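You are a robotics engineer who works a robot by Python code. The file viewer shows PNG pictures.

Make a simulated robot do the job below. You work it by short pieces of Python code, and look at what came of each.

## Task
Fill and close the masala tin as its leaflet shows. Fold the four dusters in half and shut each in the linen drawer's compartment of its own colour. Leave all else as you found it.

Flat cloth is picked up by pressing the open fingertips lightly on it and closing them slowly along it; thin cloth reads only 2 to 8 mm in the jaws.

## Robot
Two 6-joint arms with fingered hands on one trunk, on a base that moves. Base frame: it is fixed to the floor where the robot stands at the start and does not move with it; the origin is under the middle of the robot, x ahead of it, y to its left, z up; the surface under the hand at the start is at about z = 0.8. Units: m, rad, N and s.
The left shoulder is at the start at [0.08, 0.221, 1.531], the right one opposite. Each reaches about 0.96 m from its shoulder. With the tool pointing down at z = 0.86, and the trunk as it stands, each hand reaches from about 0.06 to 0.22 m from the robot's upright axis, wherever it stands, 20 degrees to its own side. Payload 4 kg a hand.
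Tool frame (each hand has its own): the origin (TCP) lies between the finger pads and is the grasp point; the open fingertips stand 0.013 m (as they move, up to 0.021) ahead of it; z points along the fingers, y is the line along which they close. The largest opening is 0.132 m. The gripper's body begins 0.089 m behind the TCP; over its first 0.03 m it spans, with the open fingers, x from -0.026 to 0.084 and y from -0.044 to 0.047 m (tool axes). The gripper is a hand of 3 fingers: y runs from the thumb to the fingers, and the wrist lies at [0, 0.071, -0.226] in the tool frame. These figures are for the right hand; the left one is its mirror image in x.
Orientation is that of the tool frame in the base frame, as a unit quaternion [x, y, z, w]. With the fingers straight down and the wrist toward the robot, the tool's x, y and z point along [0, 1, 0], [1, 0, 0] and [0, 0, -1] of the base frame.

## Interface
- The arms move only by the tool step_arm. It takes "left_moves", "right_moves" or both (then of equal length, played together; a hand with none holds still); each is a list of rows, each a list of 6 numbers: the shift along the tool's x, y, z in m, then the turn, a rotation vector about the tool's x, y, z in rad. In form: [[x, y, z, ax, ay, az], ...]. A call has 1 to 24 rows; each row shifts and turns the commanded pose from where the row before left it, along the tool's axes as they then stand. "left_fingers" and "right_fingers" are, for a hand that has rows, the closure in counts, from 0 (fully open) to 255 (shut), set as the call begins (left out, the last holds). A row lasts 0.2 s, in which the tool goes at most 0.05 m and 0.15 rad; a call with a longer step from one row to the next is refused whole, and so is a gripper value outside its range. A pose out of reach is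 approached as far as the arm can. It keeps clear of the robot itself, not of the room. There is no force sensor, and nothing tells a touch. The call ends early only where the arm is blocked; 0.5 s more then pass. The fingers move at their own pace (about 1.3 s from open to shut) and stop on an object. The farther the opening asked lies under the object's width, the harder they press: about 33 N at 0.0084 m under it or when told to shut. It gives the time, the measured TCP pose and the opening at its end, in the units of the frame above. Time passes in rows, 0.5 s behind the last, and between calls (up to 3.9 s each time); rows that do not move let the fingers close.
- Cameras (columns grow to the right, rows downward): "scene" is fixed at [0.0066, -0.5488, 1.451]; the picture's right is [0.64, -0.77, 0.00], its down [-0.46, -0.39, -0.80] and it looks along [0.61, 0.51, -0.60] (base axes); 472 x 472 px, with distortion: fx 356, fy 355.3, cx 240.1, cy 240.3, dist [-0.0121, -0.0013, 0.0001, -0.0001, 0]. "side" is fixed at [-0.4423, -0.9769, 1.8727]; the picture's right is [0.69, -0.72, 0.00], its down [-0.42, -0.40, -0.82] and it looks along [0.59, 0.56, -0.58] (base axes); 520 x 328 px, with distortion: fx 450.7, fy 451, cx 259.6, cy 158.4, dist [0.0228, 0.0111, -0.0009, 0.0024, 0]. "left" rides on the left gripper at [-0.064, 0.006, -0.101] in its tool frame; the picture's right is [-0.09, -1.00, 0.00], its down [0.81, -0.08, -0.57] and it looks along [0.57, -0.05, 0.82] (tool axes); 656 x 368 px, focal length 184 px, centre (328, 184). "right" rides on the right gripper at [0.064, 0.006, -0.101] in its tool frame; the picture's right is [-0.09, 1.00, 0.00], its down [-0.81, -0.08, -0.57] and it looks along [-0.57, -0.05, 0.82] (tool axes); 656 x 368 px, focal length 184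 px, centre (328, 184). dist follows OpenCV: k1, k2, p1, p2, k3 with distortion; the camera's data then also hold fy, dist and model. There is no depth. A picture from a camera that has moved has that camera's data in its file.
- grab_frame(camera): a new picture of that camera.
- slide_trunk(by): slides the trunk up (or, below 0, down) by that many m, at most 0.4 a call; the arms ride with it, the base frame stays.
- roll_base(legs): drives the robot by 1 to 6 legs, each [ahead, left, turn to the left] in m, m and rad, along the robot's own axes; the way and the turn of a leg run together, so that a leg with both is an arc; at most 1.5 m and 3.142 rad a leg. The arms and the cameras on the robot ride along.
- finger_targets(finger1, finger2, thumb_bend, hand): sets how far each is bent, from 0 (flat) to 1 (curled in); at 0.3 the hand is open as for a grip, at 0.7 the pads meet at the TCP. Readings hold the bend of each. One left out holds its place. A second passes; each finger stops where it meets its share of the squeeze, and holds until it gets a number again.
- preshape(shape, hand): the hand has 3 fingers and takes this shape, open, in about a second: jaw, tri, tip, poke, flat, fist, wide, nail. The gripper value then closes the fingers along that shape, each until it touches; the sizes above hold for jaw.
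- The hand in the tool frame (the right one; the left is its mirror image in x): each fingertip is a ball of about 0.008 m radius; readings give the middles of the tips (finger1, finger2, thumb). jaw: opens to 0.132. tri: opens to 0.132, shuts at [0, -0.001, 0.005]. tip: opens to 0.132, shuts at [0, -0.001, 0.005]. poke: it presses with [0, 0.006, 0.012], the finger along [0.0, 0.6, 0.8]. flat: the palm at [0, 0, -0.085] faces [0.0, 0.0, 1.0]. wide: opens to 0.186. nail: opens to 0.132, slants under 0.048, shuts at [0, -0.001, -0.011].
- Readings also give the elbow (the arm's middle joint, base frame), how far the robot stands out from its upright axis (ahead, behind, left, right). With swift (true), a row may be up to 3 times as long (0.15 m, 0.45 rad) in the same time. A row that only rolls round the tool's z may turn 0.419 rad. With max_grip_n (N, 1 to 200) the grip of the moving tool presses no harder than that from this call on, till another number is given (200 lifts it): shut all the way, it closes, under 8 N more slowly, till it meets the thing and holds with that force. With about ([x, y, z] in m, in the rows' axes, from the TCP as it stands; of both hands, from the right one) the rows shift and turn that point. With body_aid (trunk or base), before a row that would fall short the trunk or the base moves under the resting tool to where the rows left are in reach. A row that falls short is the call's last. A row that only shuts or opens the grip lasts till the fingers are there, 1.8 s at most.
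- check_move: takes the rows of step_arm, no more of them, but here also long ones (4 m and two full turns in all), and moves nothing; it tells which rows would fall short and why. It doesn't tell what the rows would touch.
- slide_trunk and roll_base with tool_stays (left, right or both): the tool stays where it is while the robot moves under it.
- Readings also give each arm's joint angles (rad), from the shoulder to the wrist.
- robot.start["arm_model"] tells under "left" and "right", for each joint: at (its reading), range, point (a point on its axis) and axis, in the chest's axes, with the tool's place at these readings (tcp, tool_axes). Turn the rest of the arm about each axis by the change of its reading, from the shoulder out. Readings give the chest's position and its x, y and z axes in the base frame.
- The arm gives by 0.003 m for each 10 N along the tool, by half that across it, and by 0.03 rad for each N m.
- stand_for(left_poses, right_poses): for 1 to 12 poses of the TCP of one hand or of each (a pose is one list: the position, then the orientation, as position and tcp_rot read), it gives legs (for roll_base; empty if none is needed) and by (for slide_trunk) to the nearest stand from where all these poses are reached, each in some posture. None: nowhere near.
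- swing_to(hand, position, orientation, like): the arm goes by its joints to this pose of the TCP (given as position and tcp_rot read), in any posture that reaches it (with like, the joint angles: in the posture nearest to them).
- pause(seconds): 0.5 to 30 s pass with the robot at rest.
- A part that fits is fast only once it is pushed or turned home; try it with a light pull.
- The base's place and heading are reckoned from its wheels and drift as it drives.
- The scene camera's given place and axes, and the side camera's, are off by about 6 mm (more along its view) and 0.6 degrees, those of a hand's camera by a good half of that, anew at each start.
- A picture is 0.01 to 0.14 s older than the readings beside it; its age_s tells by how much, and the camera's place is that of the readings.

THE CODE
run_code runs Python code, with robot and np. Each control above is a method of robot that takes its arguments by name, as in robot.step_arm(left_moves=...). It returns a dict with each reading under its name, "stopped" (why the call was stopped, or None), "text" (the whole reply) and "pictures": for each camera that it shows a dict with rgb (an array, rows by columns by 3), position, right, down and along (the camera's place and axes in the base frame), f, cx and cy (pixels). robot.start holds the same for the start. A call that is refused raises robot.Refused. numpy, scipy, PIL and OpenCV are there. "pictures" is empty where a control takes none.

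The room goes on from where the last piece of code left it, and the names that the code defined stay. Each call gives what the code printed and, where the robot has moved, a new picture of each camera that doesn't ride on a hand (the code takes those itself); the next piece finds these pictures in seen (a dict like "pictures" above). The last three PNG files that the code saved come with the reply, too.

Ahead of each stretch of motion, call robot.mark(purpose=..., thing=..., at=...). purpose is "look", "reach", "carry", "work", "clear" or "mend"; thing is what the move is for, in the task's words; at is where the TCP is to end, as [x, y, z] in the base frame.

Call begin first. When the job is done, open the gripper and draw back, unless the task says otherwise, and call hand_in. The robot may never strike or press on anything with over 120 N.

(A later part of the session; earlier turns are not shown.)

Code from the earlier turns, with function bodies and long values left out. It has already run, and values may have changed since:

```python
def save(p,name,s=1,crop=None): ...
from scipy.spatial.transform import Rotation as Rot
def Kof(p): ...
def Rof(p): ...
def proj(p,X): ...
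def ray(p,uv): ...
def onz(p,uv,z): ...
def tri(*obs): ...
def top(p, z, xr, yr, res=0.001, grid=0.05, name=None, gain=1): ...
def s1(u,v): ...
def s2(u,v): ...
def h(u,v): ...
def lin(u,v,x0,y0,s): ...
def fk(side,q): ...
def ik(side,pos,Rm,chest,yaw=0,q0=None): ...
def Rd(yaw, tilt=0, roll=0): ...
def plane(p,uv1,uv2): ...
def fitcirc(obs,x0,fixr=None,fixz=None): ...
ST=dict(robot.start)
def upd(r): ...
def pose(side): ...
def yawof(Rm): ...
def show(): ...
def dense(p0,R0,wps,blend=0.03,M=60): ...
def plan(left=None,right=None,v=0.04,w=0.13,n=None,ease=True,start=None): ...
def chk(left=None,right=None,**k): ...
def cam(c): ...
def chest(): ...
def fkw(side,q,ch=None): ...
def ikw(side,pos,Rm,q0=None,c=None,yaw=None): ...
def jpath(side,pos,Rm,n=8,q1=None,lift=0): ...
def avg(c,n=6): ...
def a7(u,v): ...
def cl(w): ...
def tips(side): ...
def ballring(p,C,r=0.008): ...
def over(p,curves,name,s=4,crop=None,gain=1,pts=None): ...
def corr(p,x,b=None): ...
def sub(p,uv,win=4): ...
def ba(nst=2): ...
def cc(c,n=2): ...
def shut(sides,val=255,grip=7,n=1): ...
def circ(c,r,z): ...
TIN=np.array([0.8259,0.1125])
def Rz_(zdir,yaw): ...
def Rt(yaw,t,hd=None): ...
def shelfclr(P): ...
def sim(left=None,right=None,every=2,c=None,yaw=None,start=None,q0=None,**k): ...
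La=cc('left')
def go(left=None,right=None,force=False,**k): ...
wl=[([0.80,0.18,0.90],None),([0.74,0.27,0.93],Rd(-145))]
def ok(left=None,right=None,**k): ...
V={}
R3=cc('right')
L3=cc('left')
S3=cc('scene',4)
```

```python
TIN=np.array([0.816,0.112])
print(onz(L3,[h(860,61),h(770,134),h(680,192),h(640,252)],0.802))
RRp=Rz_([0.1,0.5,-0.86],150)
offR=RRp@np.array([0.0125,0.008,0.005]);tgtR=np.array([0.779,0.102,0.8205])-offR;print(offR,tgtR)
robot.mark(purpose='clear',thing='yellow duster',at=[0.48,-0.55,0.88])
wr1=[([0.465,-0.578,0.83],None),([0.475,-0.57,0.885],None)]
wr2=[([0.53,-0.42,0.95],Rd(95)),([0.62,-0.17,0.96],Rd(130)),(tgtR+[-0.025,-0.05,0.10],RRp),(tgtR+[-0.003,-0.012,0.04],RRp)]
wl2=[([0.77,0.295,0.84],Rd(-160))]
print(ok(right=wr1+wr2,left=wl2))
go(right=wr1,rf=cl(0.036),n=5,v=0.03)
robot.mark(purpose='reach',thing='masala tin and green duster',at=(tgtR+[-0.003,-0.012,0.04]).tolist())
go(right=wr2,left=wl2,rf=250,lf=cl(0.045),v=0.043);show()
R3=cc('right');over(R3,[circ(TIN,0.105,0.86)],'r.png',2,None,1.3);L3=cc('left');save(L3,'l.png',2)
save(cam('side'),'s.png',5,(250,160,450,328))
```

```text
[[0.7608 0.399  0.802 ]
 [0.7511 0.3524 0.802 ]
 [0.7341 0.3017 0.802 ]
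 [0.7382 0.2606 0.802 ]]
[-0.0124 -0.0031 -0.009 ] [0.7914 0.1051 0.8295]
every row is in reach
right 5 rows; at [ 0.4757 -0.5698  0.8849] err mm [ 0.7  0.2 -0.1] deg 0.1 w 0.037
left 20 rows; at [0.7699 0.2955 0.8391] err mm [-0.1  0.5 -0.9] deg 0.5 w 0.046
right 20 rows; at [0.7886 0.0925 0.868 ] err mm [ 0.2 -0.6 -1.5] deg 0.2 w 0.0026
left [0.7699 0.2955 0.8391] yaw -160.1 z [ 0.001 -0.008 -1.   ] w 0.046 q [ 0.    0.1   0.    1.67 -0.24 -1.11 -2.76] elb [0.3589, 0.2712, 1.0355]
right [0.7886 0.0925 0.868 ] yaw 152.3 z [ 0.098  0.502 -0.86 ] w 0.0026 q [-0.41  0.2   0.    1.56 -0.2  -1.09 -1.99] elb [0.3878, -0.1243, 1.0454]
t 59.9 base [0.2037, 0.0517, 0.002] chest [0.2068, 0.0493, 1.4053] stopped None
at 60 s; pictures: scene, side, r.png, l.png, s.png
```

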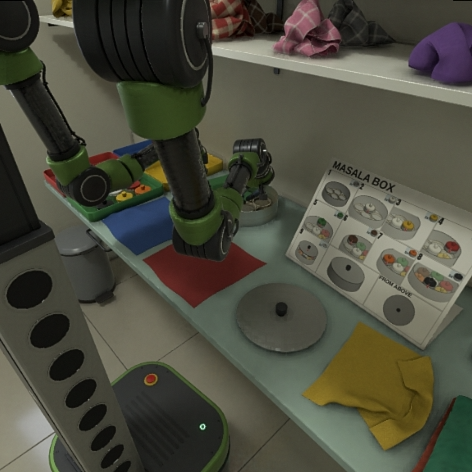

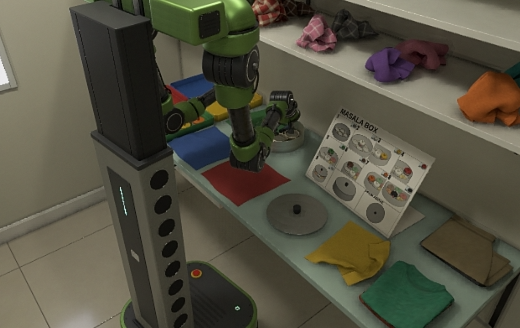

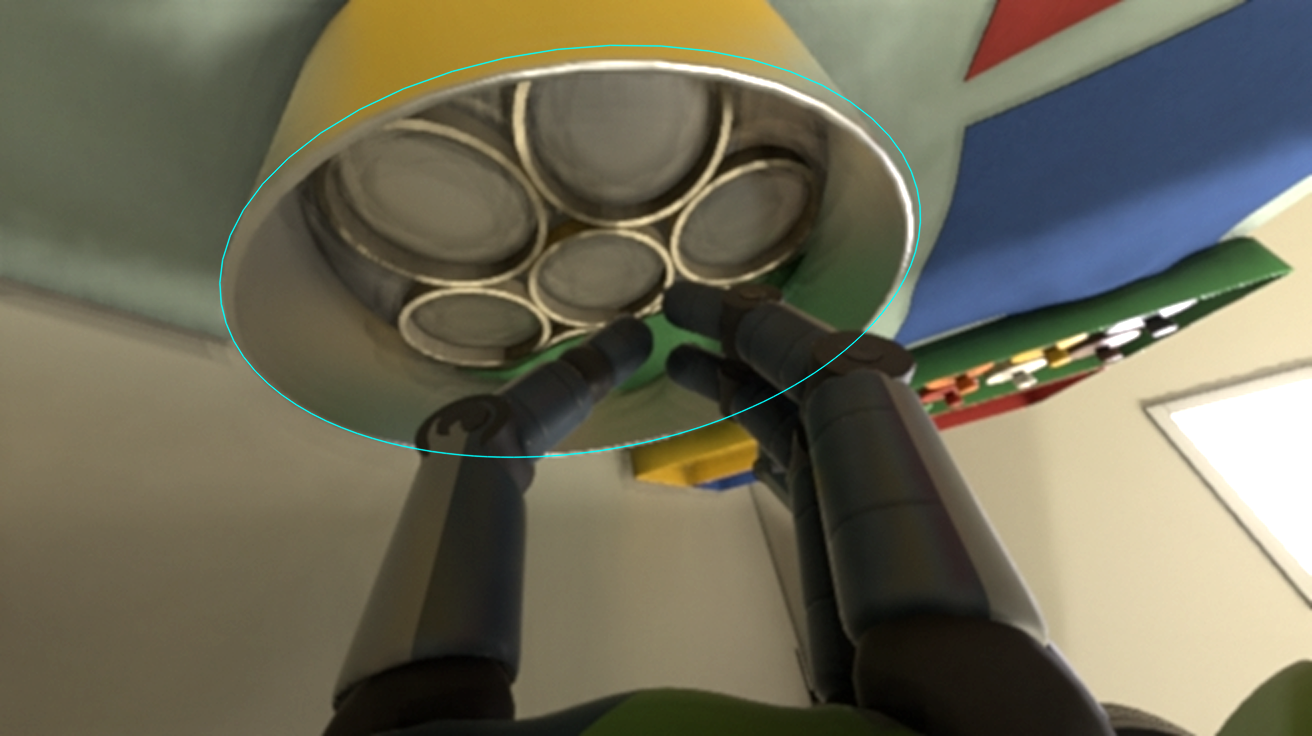

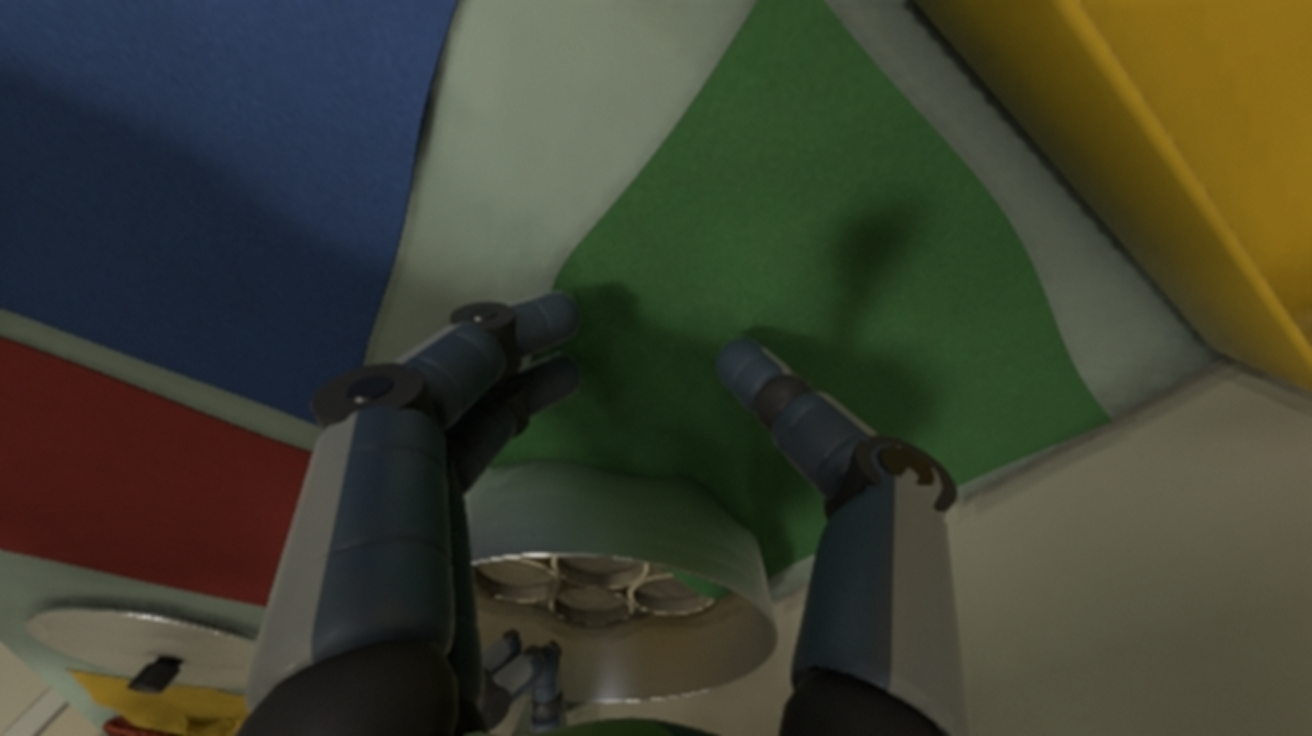

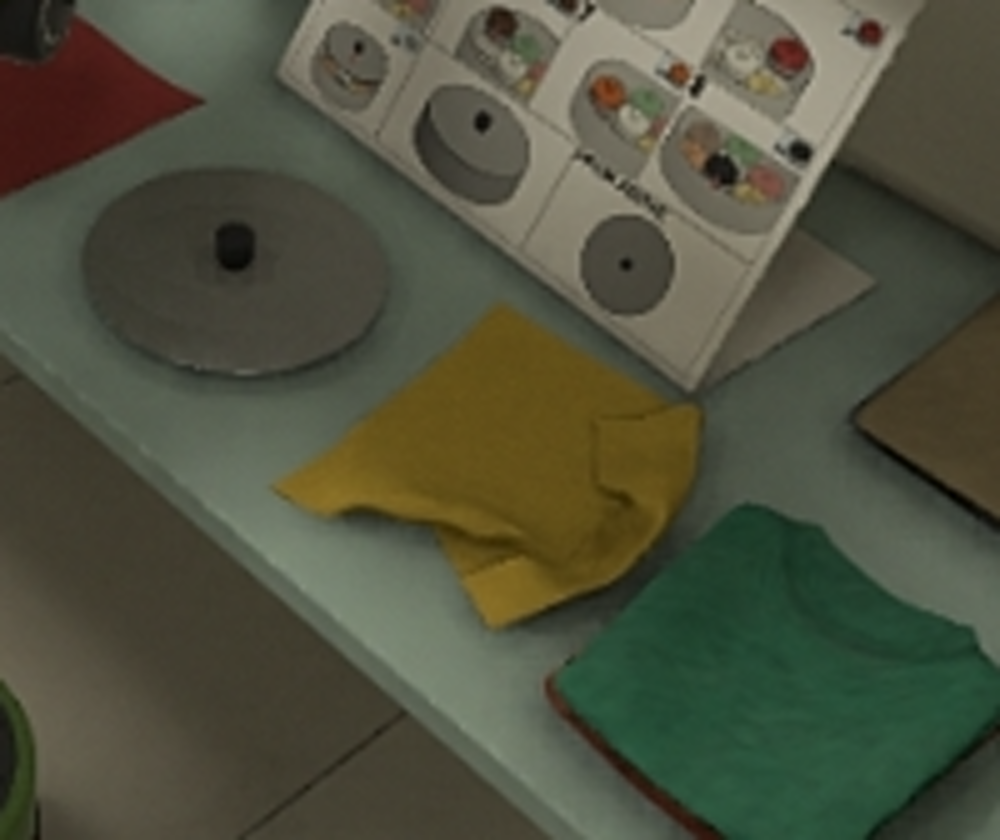

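```python
from scipy.ndimage import map_coordinates,gaussian_filter
from scipy.optimize import minimize
def rings(x):
    cx,cy,a,pit,r,z=x;return [np.array([cx,cy])]+[np.array([cx,cy])+pit*np.array([np.cos(a+k*np.pi/3),np.sin(a+k*np.pi/3)]) for k in range(6)]
def ridge(p):
    g=p['rgb'].astype(float).mean(2);return np.clip(gaussian_filter(g,0.7)-gaussian_filter(g,2.5),-5,15)
def fitrings(ps,x0,free=(0,1,2,3,4,5),use=range(7)):
    G=[ridge(p) for p in ps];x0=np.array(x0,float);sc=np.array([1e-3,1e-3,0.015,1e-3,1e-3,1e-3]);free=list(free)
    def f(d):
        x=x0.copy();x[free]+=d*sc[free];C=rings(x);X=np.vstack([circ(C[k],x[4],x[5]) for k in use])
        return -sum(map_coordinates(g,proj(p,X).T[::-1],order=1).mean() for p,g in zip(ps,G))
    best=min((minimize(f,np.random.default_rng(i).normal(size=len(free))*(1.5 if i else 0),method='Nelder-Mead',options=dict(initial_simplex=None,xatol=0.01,fatol=1e-3,maxiter=1500)) for i in range(8)),key=lambda r:r.fun)
    x=x0.copy();x[free]+=best.x*sc[free];return x,best.fun
RG,fv=fitrings([R3,La],[0.816,0.112,np.radians(-14.5),0.067,0.032,0.8145],free=(0,1,2,3,4),use=[0,1,4,5,6]) if False else fitrings([R3],[0.816,0.112,np.radians(-14.5),0.067,0.032,0.8145],free=(0,1,2,3,4),use=[0,1,4,5,6])
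print(RG,np.degrees(RG[2]),fv)
over(R3,[circ(c,RG[4],RG[5]) for c in rings(RG)],'a.png',4,(130,20,460,240))
print(onz(L3,[h(555,280),h(600,218),h(700,85)],0.802),tips('left'))
```

```text
[ 0.8173  0.1113 -0.2727  0.0645  0.0305  0.8145] -15.623854129117142 -10.714833741378284
[[0.7323 0.2913 0.802 ]
 [0.7402 0.3202 0.802 ]
 [0.7537 0.3674 0.802 ]] [[0.7371 0.296  0.8341]
 [0.7452 0.2739 0.8339]
 [0.7994 0.306  0.8353]]
at 60 s; pictures: a.png
```

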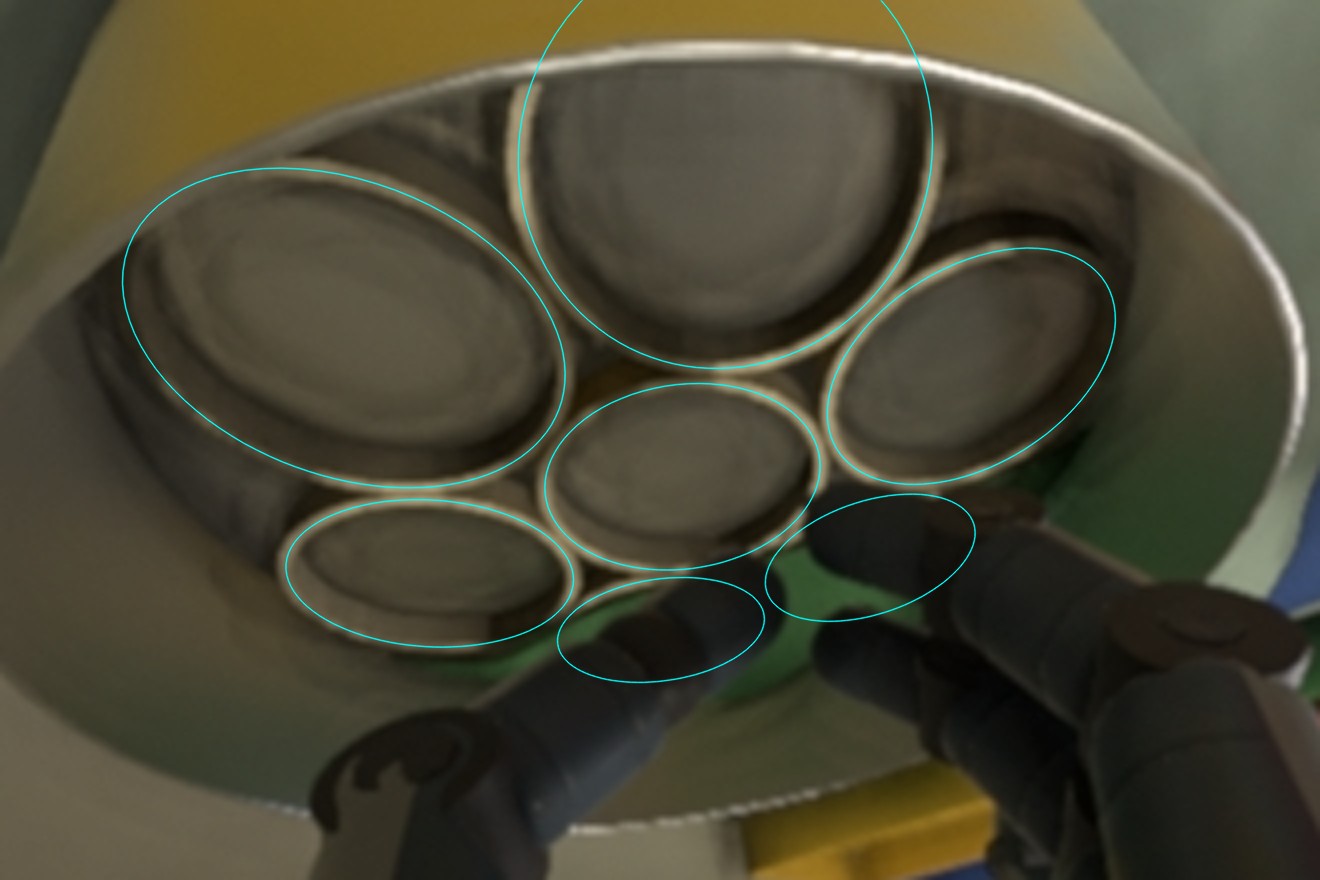

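```python
offR=tips('right')[0]-pose('right')[0];tgtR=np.array([0.7815,0.102,0.8205])-offR
robot.mark(purpose='reach',thing='green duster, with the masala tin held down',at=[0.772,0.295,0.8125])
go(right=[(tgtR+[0,0,0.008],None),(tgtR-[0,0,0.0055],None)],left=[([0.772,0.295,0.8125],Rd(-160))],n=5)
print(tips('right'))
shut(['left'],255,200)
L3=cc('left');save(L3,'l.png',2)
```

```text
left 5 rows; at [0.7723 0.2936 0.8155] err mm [ 0.3 -1.4  3. ] deg 0.5 w 0.0466
right 5 rows; at [0.7946 0.1047 0.8254] err mm [-0.1  0.5  1.2] deg 0.2 w 0.0027
[[0.7803 0.1025 0.8174]
 [0.7931 0.1204 0.8281]
 [0.8038 0.1019 0.8202]]
left t 62.3 w 0.0344 [0.7724 0.2932 0.8158] [[-0.012, 0.0257, 0.0054], [0.0127, 0.0279, 0.0046], [0.0, -0.0237, 0.0052]]
at 63 s; pictures: scene, side, l.png
```

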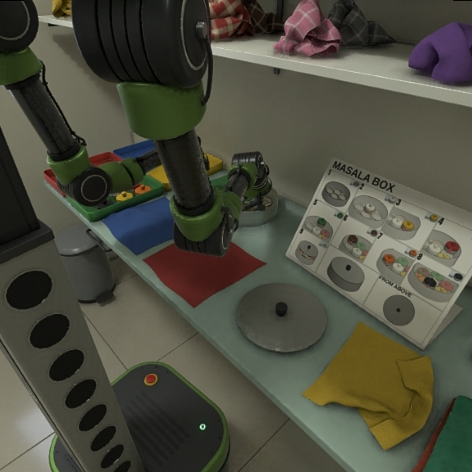

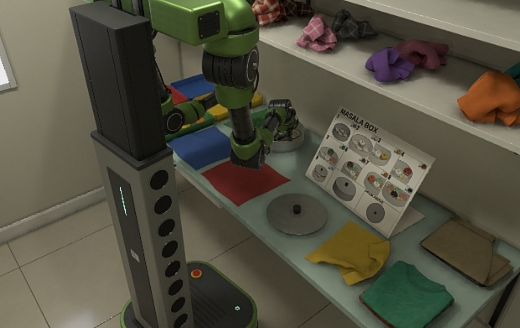

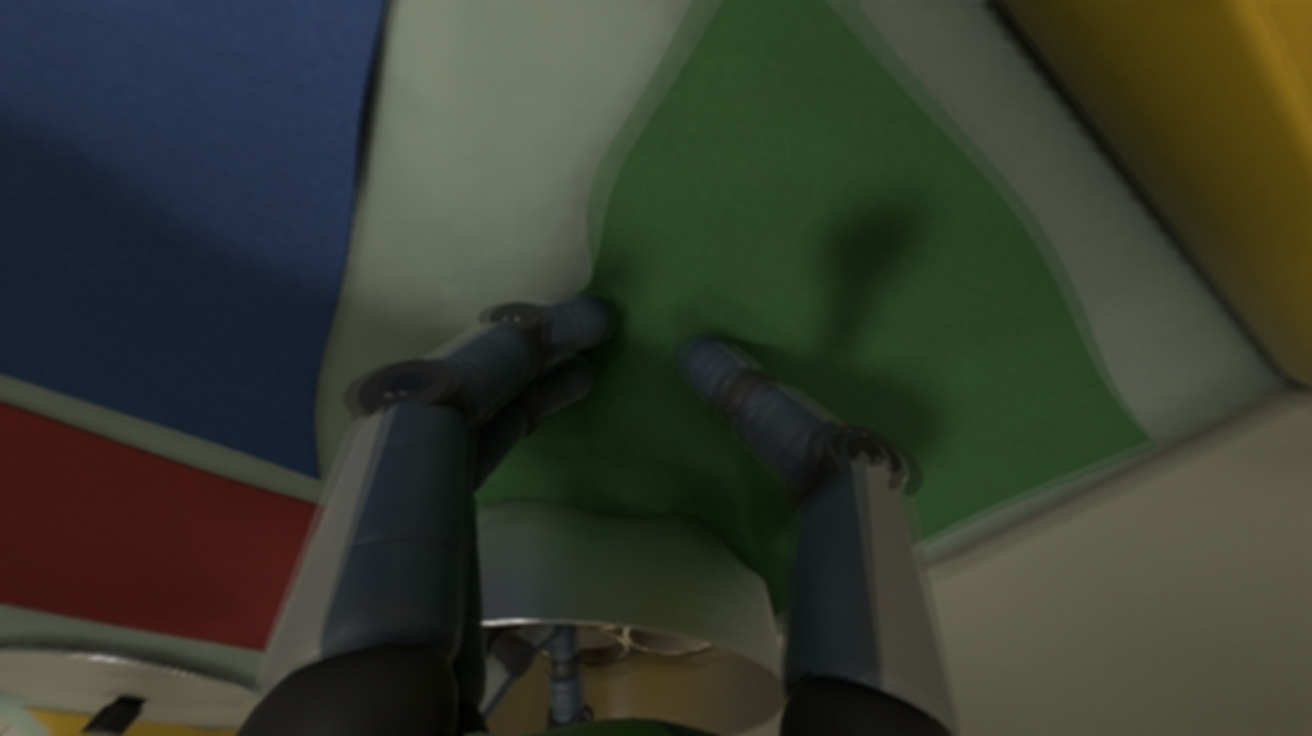

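```python
def rel(side,d):
    return list(map(float,np.r_[pose(side)[1].T@np.array(d,float),0,0,0]))
Z=[0.]*6
upd(robot.step_arm(right_moves=[rel('right',[0,0,-0.003]),Z,Z,Z],left_moves=[Z]*4));show();print(tips('right'),ST['left_fingertips'])
L3=cc('left',1);save(L3,'l.png',2)
```

```text
left [0.7716 0.2948 0.8148] yaw -160.1 z [ 0.     0.007 -1.   ] w 0.0 q [-0.01  0.1   0.    1.59 -0.26 -1.04 -2.74] elb [0.3631, 0.2696, 1.0352]
right [0.7944 0.1039 0.8242] yaw 152.5 z [ 0.097  0.503 -0.859] w 0.0027 q [-0.42  0.23  0.    1.39 -0.22 -0.96 -1.94] elb [0.3971, -0.1223, 1.0542]
t 65.0 base [0.2036, 0.0517, 0.002] chest [0.2052, 0.0495, 1.4065] stopped None
[[0.7801 0.1017 0.8162]
 [0.7929 0.1196 0.8269]
 [0.8036 0.1011 0.819 ]] [[-0.0122, 0.0027, 0.0059], [0.0119, 0.009, 0.006], [-0.0006, 0.003, 0.0016]]
at 66 s; pictures: scene, side, l.png
```

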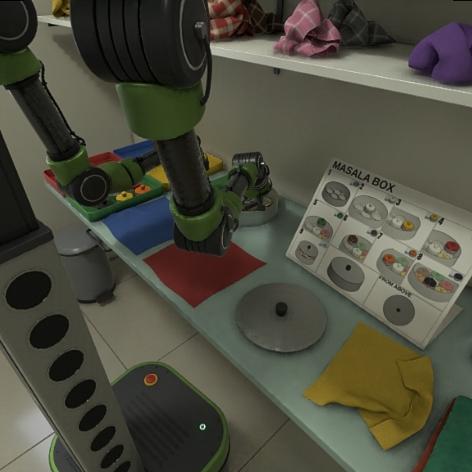

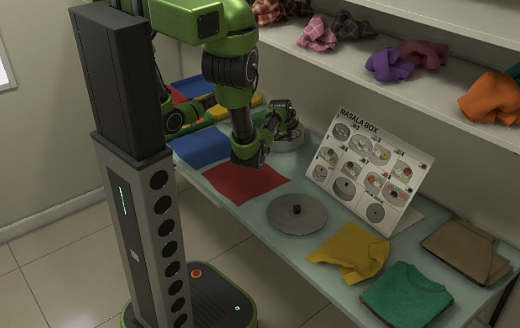

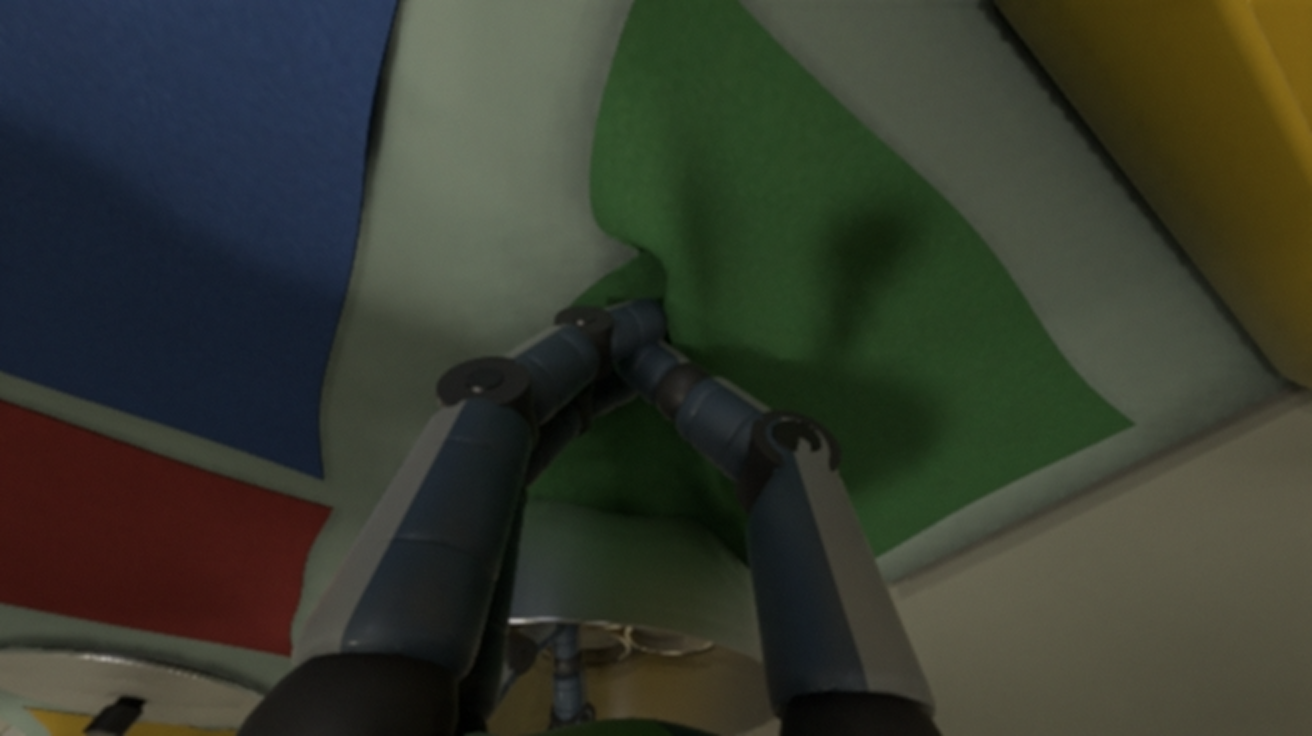

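```python
robot.mark(purpose='carry',thing='green duster, out of the masala tin',at=[0.774,0.29,0.845])
go(left=[([0.774,0.29,0.845],None)],n=3);print(ST['left_fingertips'])
L3=cc('left',1);save(L3,'l.png',2)
```

```text
left 3 rows; at [0.7734 0.2898 0.8427] err mm [-0.6 -0.2 -2.3] deg 0.1 w 0.0
[[-0.0122, -0.0052, 0.0015], [0.012, -0.0026, 0.0021], [0.0004, 0.0073, -0.0005]]
at 68 s; pictures: scene, side, l.png
```

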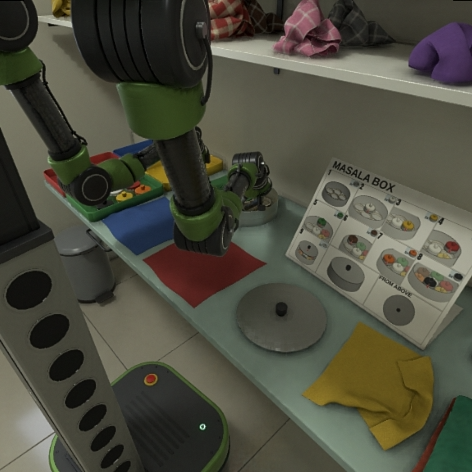

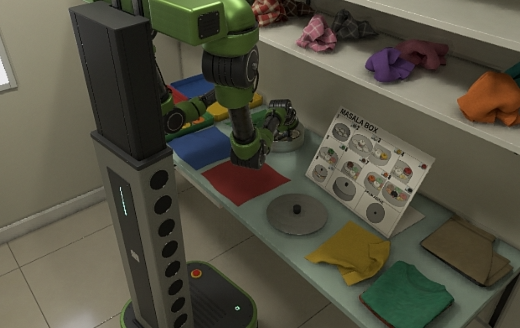

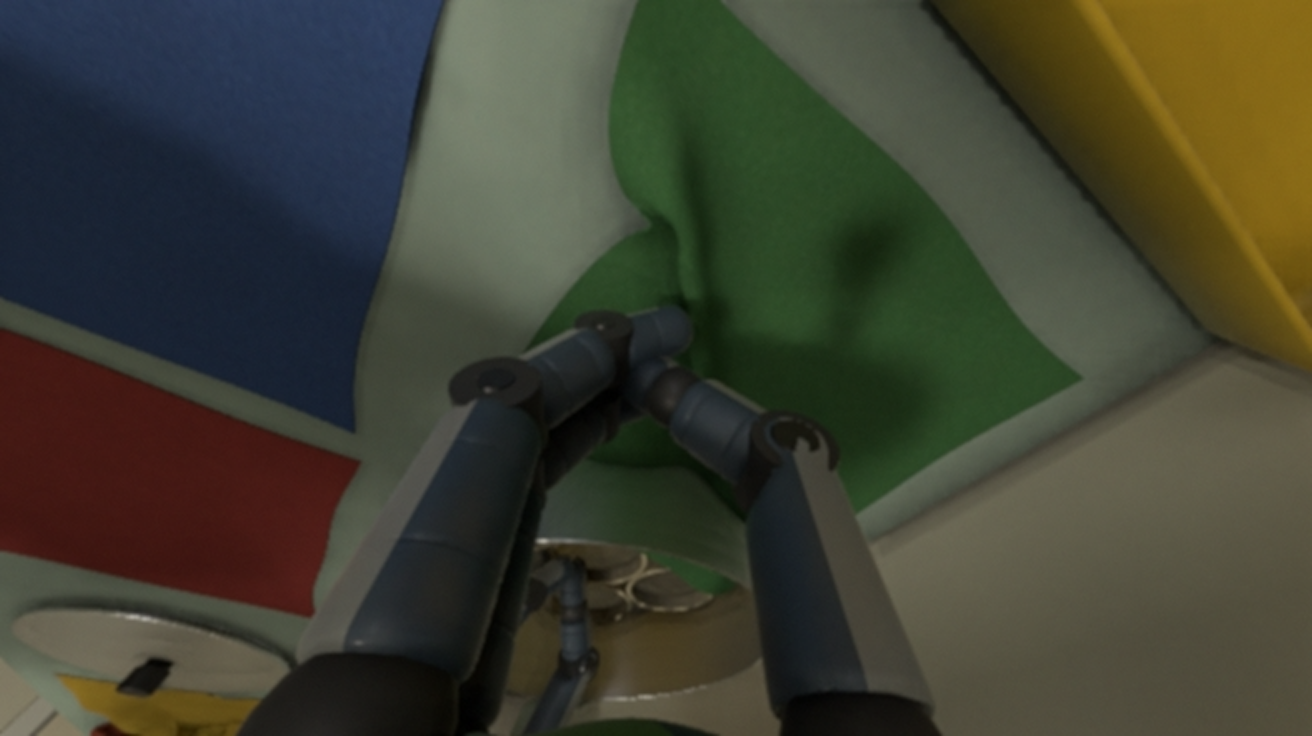

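```python
robot.mark(purpose='mend',thing='green duster',at=[0.774,0.29,0.843])
upd(robot.preshape(shape='tip',hand='left'));print(ST['left_fingertips'],ST['left_width'],ST['left_bend'])
L4=cc('left',3);over(L4,[],'l.png',2,None,1.5)
top(L4,0.803,(0.66,1.0),(0.1,0.45),res=0.0004,gain=2.0,name='t1.png')
```

```text
[[-0.0117, 0.065, 0.0085], [0.0116, 0.0683, 0.0084], [-0.0004, -0.0701, 0.0067]] 0.1315 [0.35, 0.33, 0.3]
at 70 s; pictures: scene, side, l.png, t1.png
```

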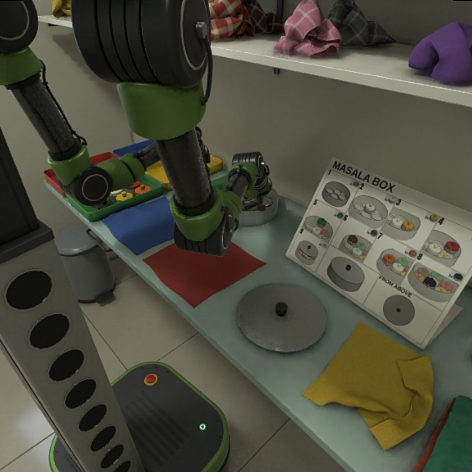

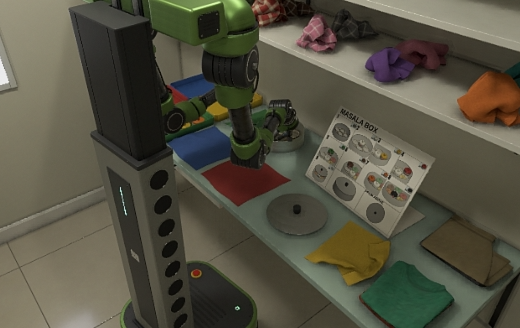

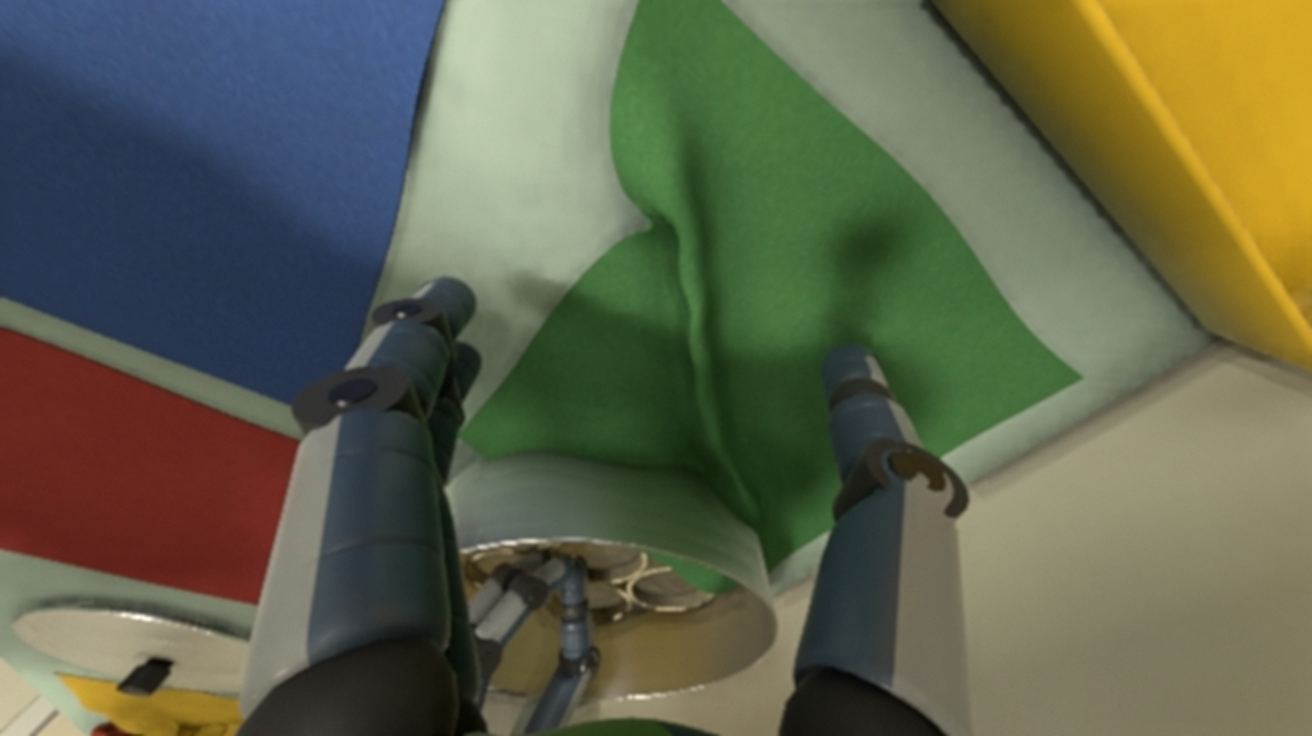

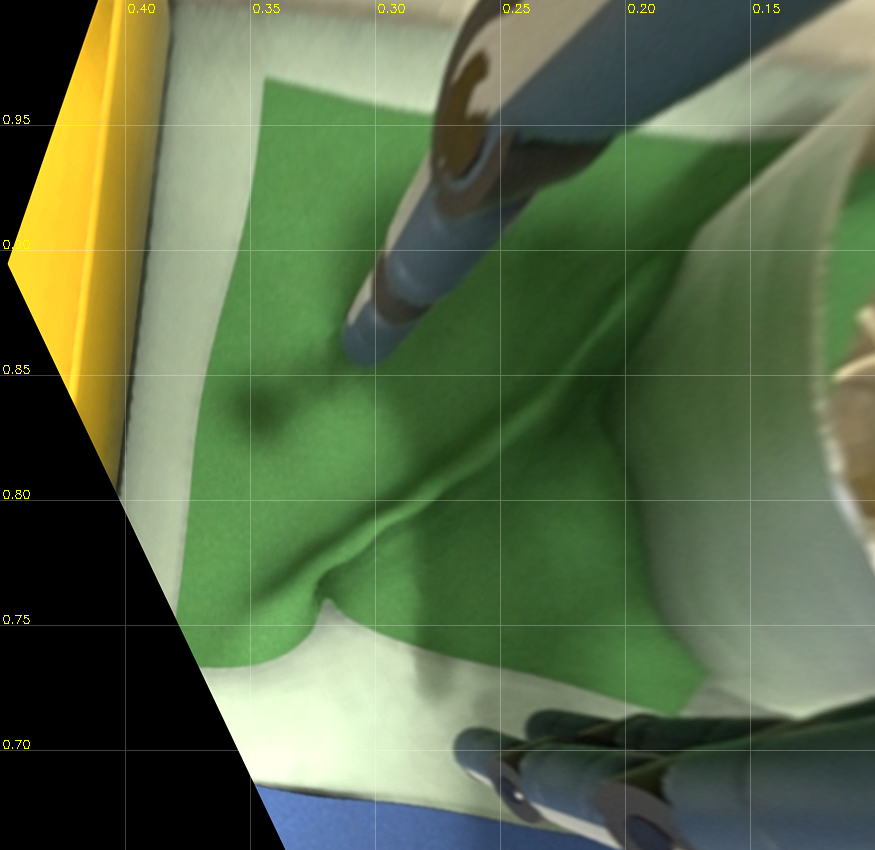

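```python
def Rp(yaw,t=1.5):
    # lean so that the thumb (tool -y) is lower
    Rm=Rd(yaw)@Rot.from_euler('x',-t,degrees=True).as_matrix()
    assert (Rm@[0,-1,0])[2]<=0 or t<=0
    return Rm
robot.mark(purpose='mend',thing='green duster',at=[0.79,0.293,0.812])
go(left=[([0.79,0.293,0.828],Rp(-150))],lf=cl(0.05),n=4,hold=1);print(ST['left_fingertips'],tips('left'))
```

```text
left 5 rows; at [0.7906 0.2944 0.8281] err mm [0.6 1.4 0.1] deg 0.2 w 0.0468
[[-0.0119, 0.0311, 0.0051], [0.0119, 0.0308, 0.0054], [-0.0005, -0.0312, 0.0033]] [[0.7576 0.2892 0.8238]
 [0.7697 0.2687 0.8235]
 [0.8173 0.3103 0.824 ]]
at 72 s; pictures: scene, side
```

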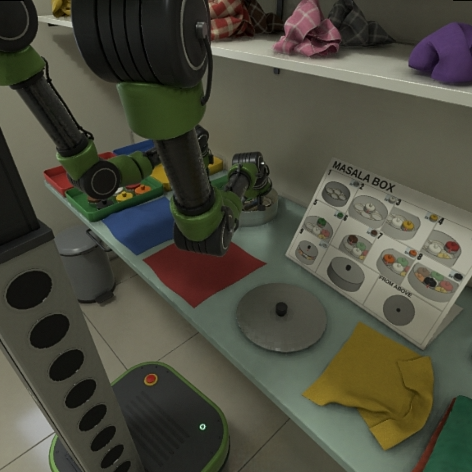

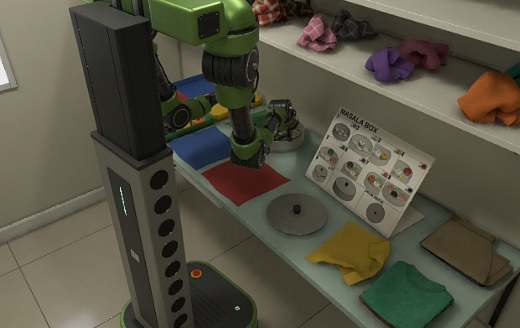

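```python
go(left=[([0.79,0.293,0.8115],Rp(-150,2.5))],n=3);print(tips('left'))
shut(['left'],205,200);L3=cc('left',1);over(L3,[],'a.png',4,(200,80,460,300),1.8)
shut(['left'],255,200);L3=cc('left',1);over(L3,[],'b.png',4,(200,80,460,300),1.8)
```

```text
left 3 rows; at [0.7926 0.294  0.8163] err mm [2.6 1.  4.8] deg 0.7 w 0.0493
[[0.7577 0.2883 0.8127]
 [0.7703 0.267  0.8127]
 [0.8205 0.3092 0.8108]]
left t 73.6 w 0.0294 [0.7931 0.2935 0.8131] [[-0.0118, 0.0176, 0.0033], [0.0123, 0.0181, 0.003], [0.0006, -0.0177, 0.0018]]
left t 75.2 w 0.0097 [0.791  0.2937 0.8147] [[-0.0124, 0.0098, 0.0026], [0.012, 0.0073, 0.0035], [0.0001, -0.0093, 0.0007]]
at 75 s; pictures: scene, side, a.png, b.png
```

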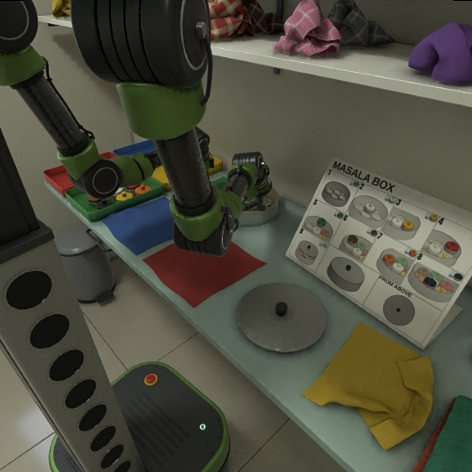

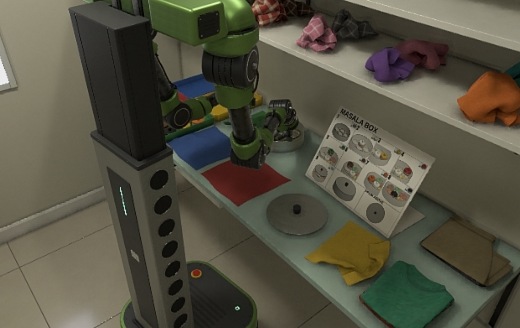

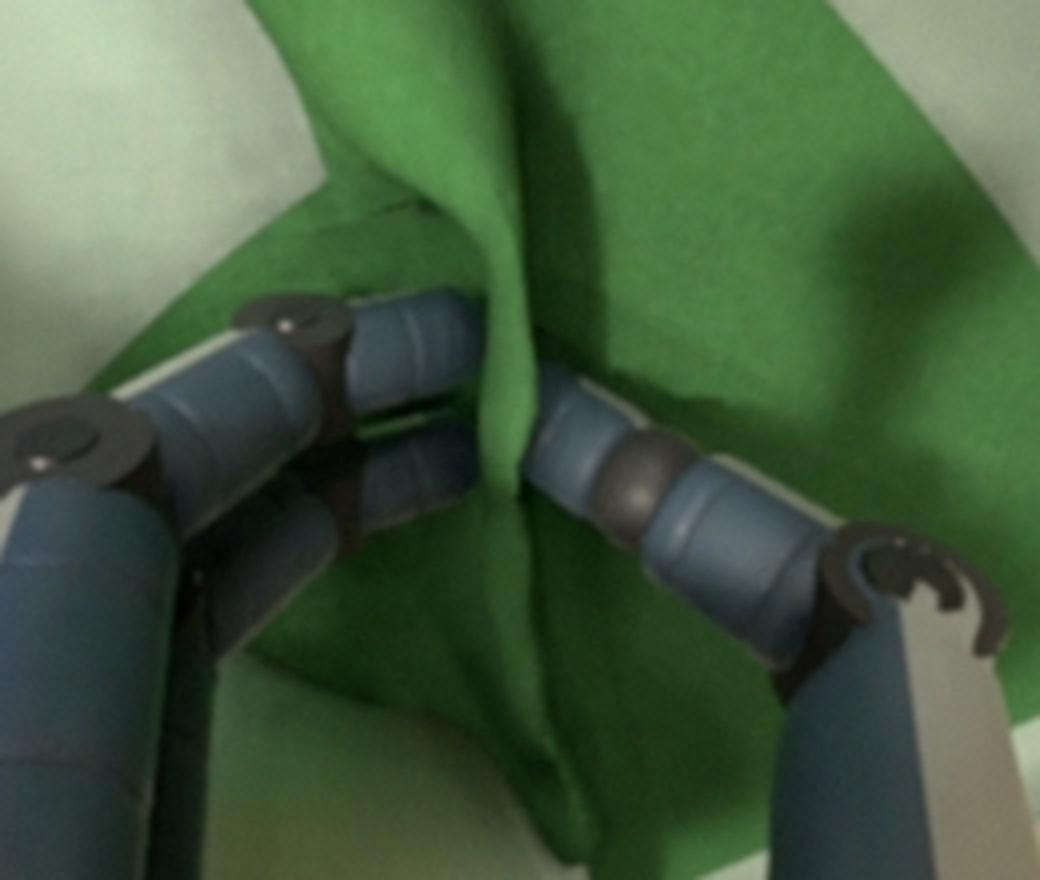

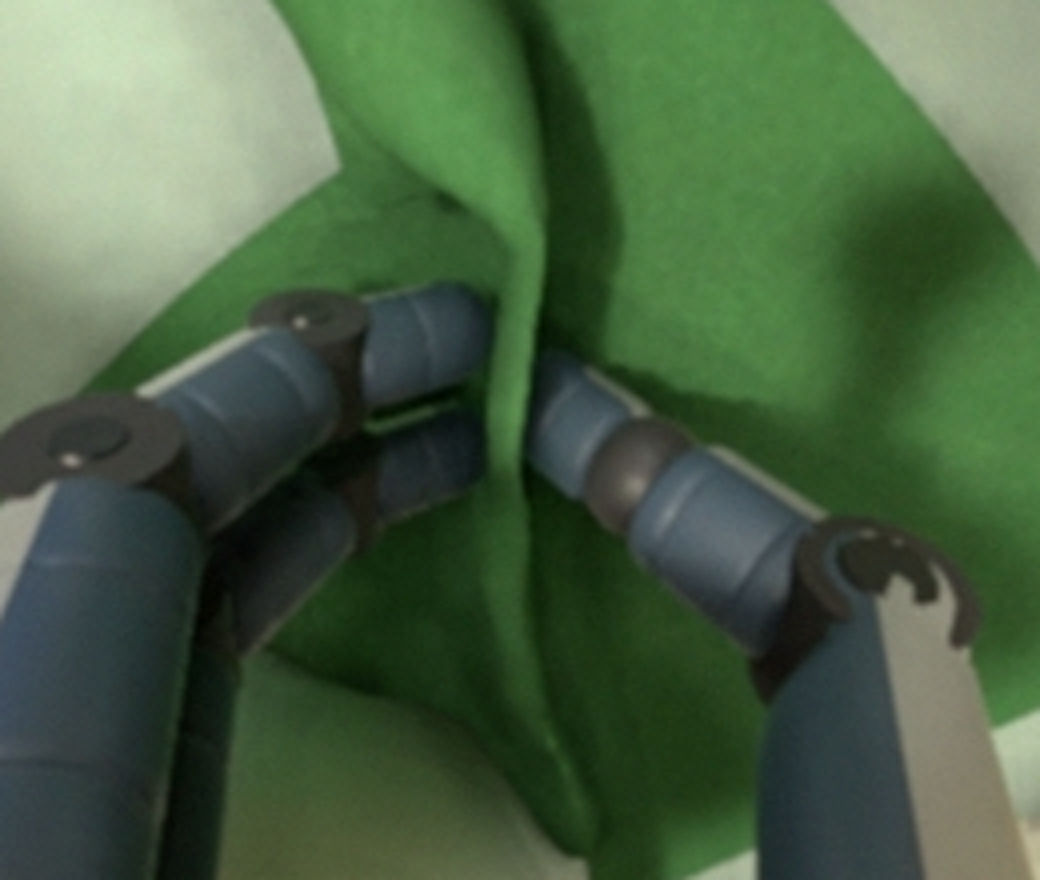

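```python
robot.mark(purpose='carry',thing='green duster, out of the masala tin',at=[0.795,0.225,0.97])
wl=[([0.791,0.285,0.85],None),([0.792,0.25,0.89],Rd(-150)),([0.795,0.225,0.97],Rt(-150,12,-10))]
go(left=wl,v=0.011,hold=0);show();print(ST['left_fingertips'])
L3=cc('left',1);over(L3,[circ(TIN,0.105,0.86)],'l.png',2,None,1.5)
R3=cc('right',1);over(R3,[circ(TIN,0.105,0.86)],'r.png',2,None,1.2)
```

```text
left 18 rows; at [0.7962 0.2233 0.9664] err mm [ 1.2 -1.7 -3.6] deg 0.5 w 0.009
left [0.7962 0.2233 0.9664] yaw -149.1 z [ 0.199 -0.034 -0.98 ] w 0.009 q [-0.19  0.15  0.    1.93 -0.45 -1.34 -2.45] elb [0.3739, 0.2504, 1.0414]
right [0.795  0.1033 0.8258] yaw 152.6 z [ 0.094  0.504 -0.859] w 0.0024 q [-0.42  0.23  0.    1.4  -0.22 -0.96 -1.94] elb [0.3971, -0.1223, 1.0542]
t 79.5 base [0.2037, 0.0517, 0.002] chest [0.207, 0.0502, 1.4068] stopped None
[[-0.0122, 0.0075, 0.0027], [0.0124, 0.0077, 0.0036], [0.0001, -0.0093, 0.0007]]
at 80 s; pictures: scene, side, l.png, r.png
```

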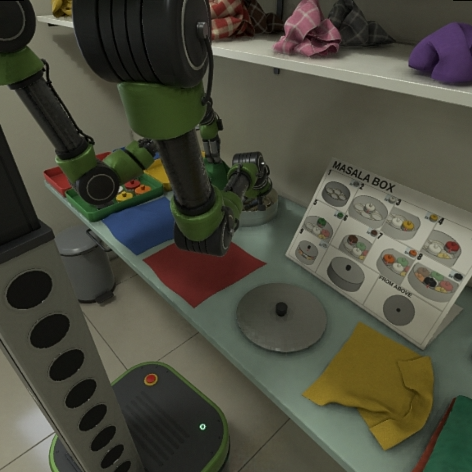

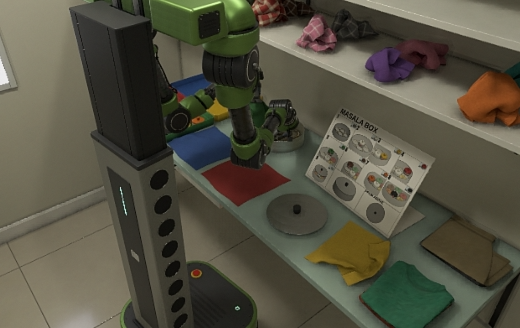

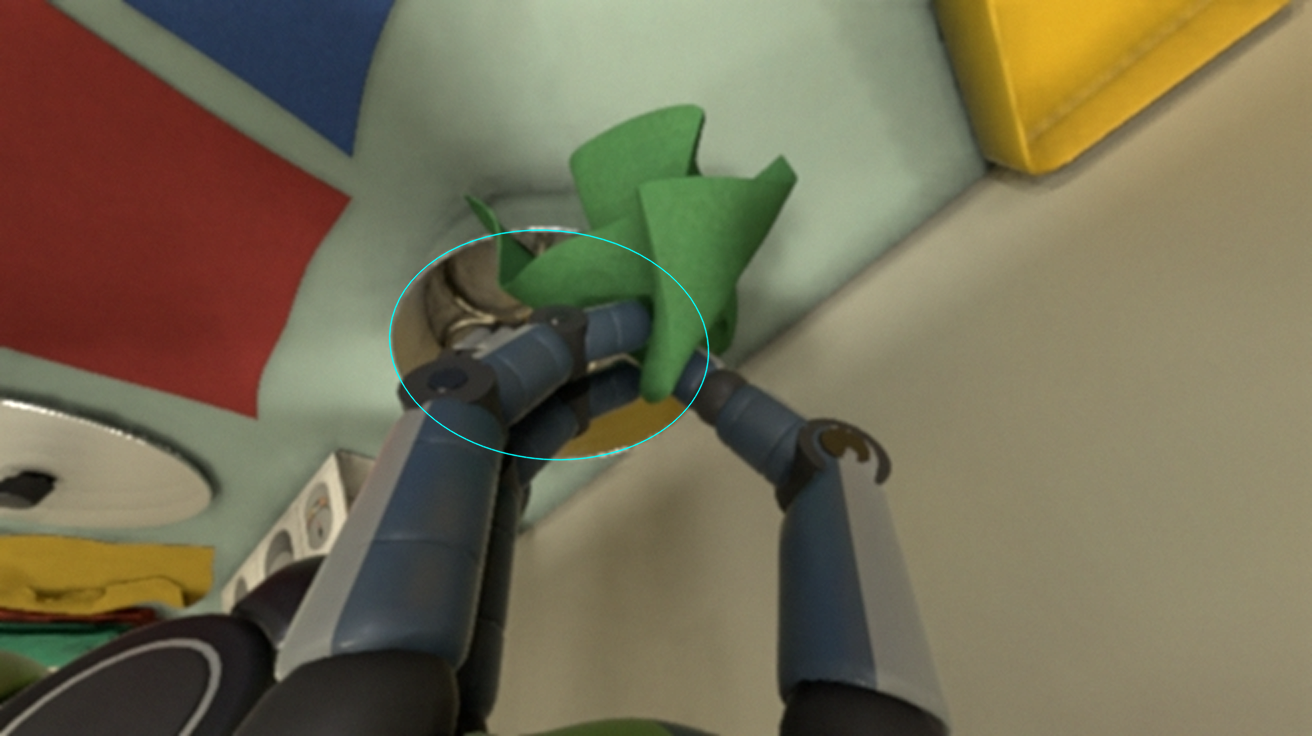

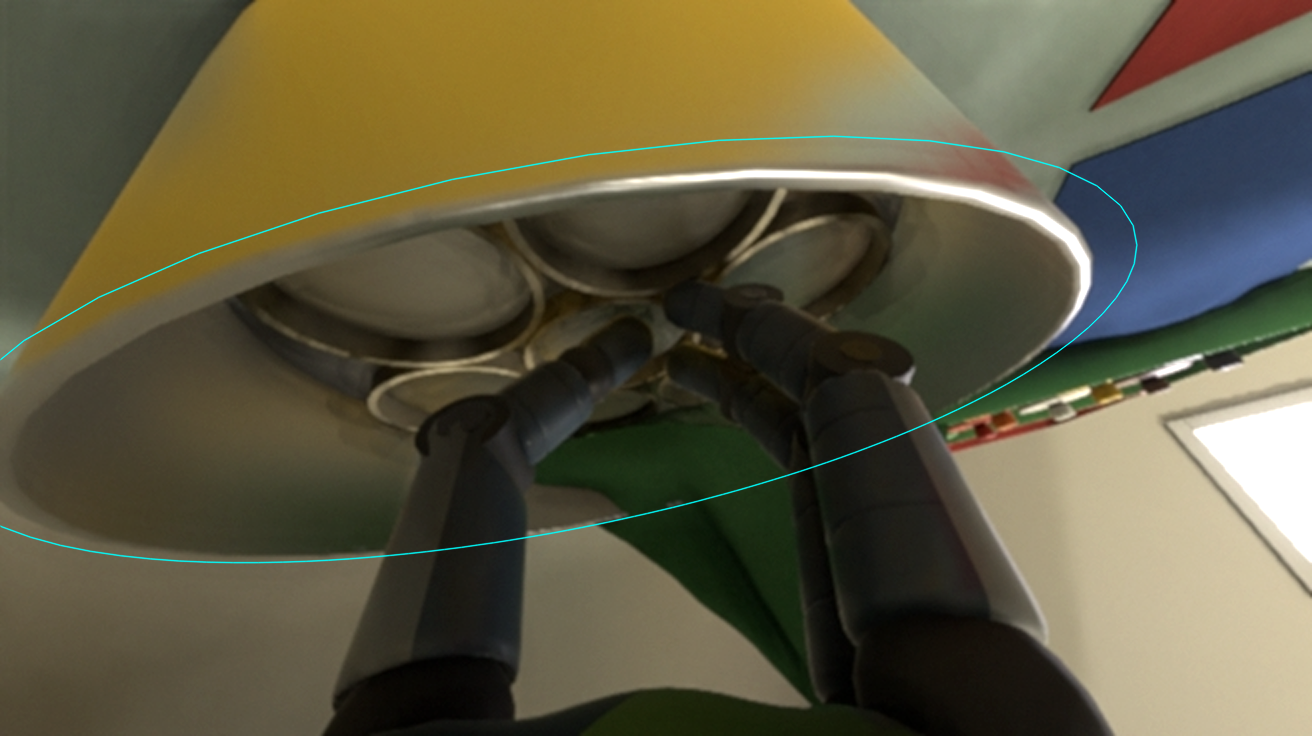

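```python
wl=[([0.825,0.205,1.03],Rt(-152,30,0)),([0.815,0.21,1.095],Rt(-152,45,0))]
sim(left=wl,v=0.013,w=0.07,every=4)
robot.mark(purpose='carry',thing='green duster, out of the masala tin',at=[0.815,0.21,1.095])
go(left=wl,v=0.013,w=0.07);show()
L3=cc('left',1);over(L3,[circ(TIN,0.105,0.86)],'l.png',2,None,1.5)
R3=cc('right',1);over(R3,[circ(TIN,0.105,0.86)],'r.png',2,None,1.2)
```

```text
l 0 [0.796 0.223 0.966] q [-0.18  0.16  1.91 -0.45 -1.33 -2.45] e 0.000 wr [0.69 0.19 1.18] el [0.38 0.25 1.04] shelf 0.122
l 4 [0.813 0.213 1.002] q [-0.23  0.13  1.99 -0.53 -1.22 -2.39] e 0.000 wr [0.67 0.18 1.19] el [0.37 0.25 1.04] shelf 0.109
l 8 [0.823 0.206 1.046] q [-0.26  0.09  2.08 -0.63 -1.08 -2.32] e 0.000 wr [0.65 0.17 1.2 ] el [0.35 0.25 1.04] shelf 0.100
l 12 [0.816 0.21  1.09 ] q [-0.28  0.03  2.19 -0.72 -0.97 -2.24] e 0.000 wr [0.61 0.18 1.21] el [0.33 0.26 1.03] shelf 0.099
l 13 [0.815 0.21  1.095] q [-0.28  0.02  2.2  -0.73 -0.96 -2.23] e 0.000 wr [0.61 0.18 1.21] el [0.33 0.26 1.03] shelf 0.099
left 13 rows; at [0.8141 0.2118 1.0946] err mm [-0.9  1.8 -0.4] deg 0.4 w 0.0091
left [0.8141 0.2118 1.0946] yaw -143.0 z [ 0.711 -0.003 -0.703] w 0.0091 q [-0.28  0.01  0.    2.21 -0.74 -0.96 -2.23] elb [0.3241, 0.2559, 1.0324]
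right [0.7951 0.105  0.8257] yaw 152.6 z [ 0.093  0.503 -0.859] w 0.0028 q [-0.42  0.24  0.    1.39 -0.22 -0.96 -1.94] elb [0.3971, -0.1223, 1.0542]
t 83.0 base [0.2036, 0.0518, 0.002] chest [0.2051, 0.0493, 1.405] stopped None
at 85 s; pictures: scene, side, l.png, r.png
```

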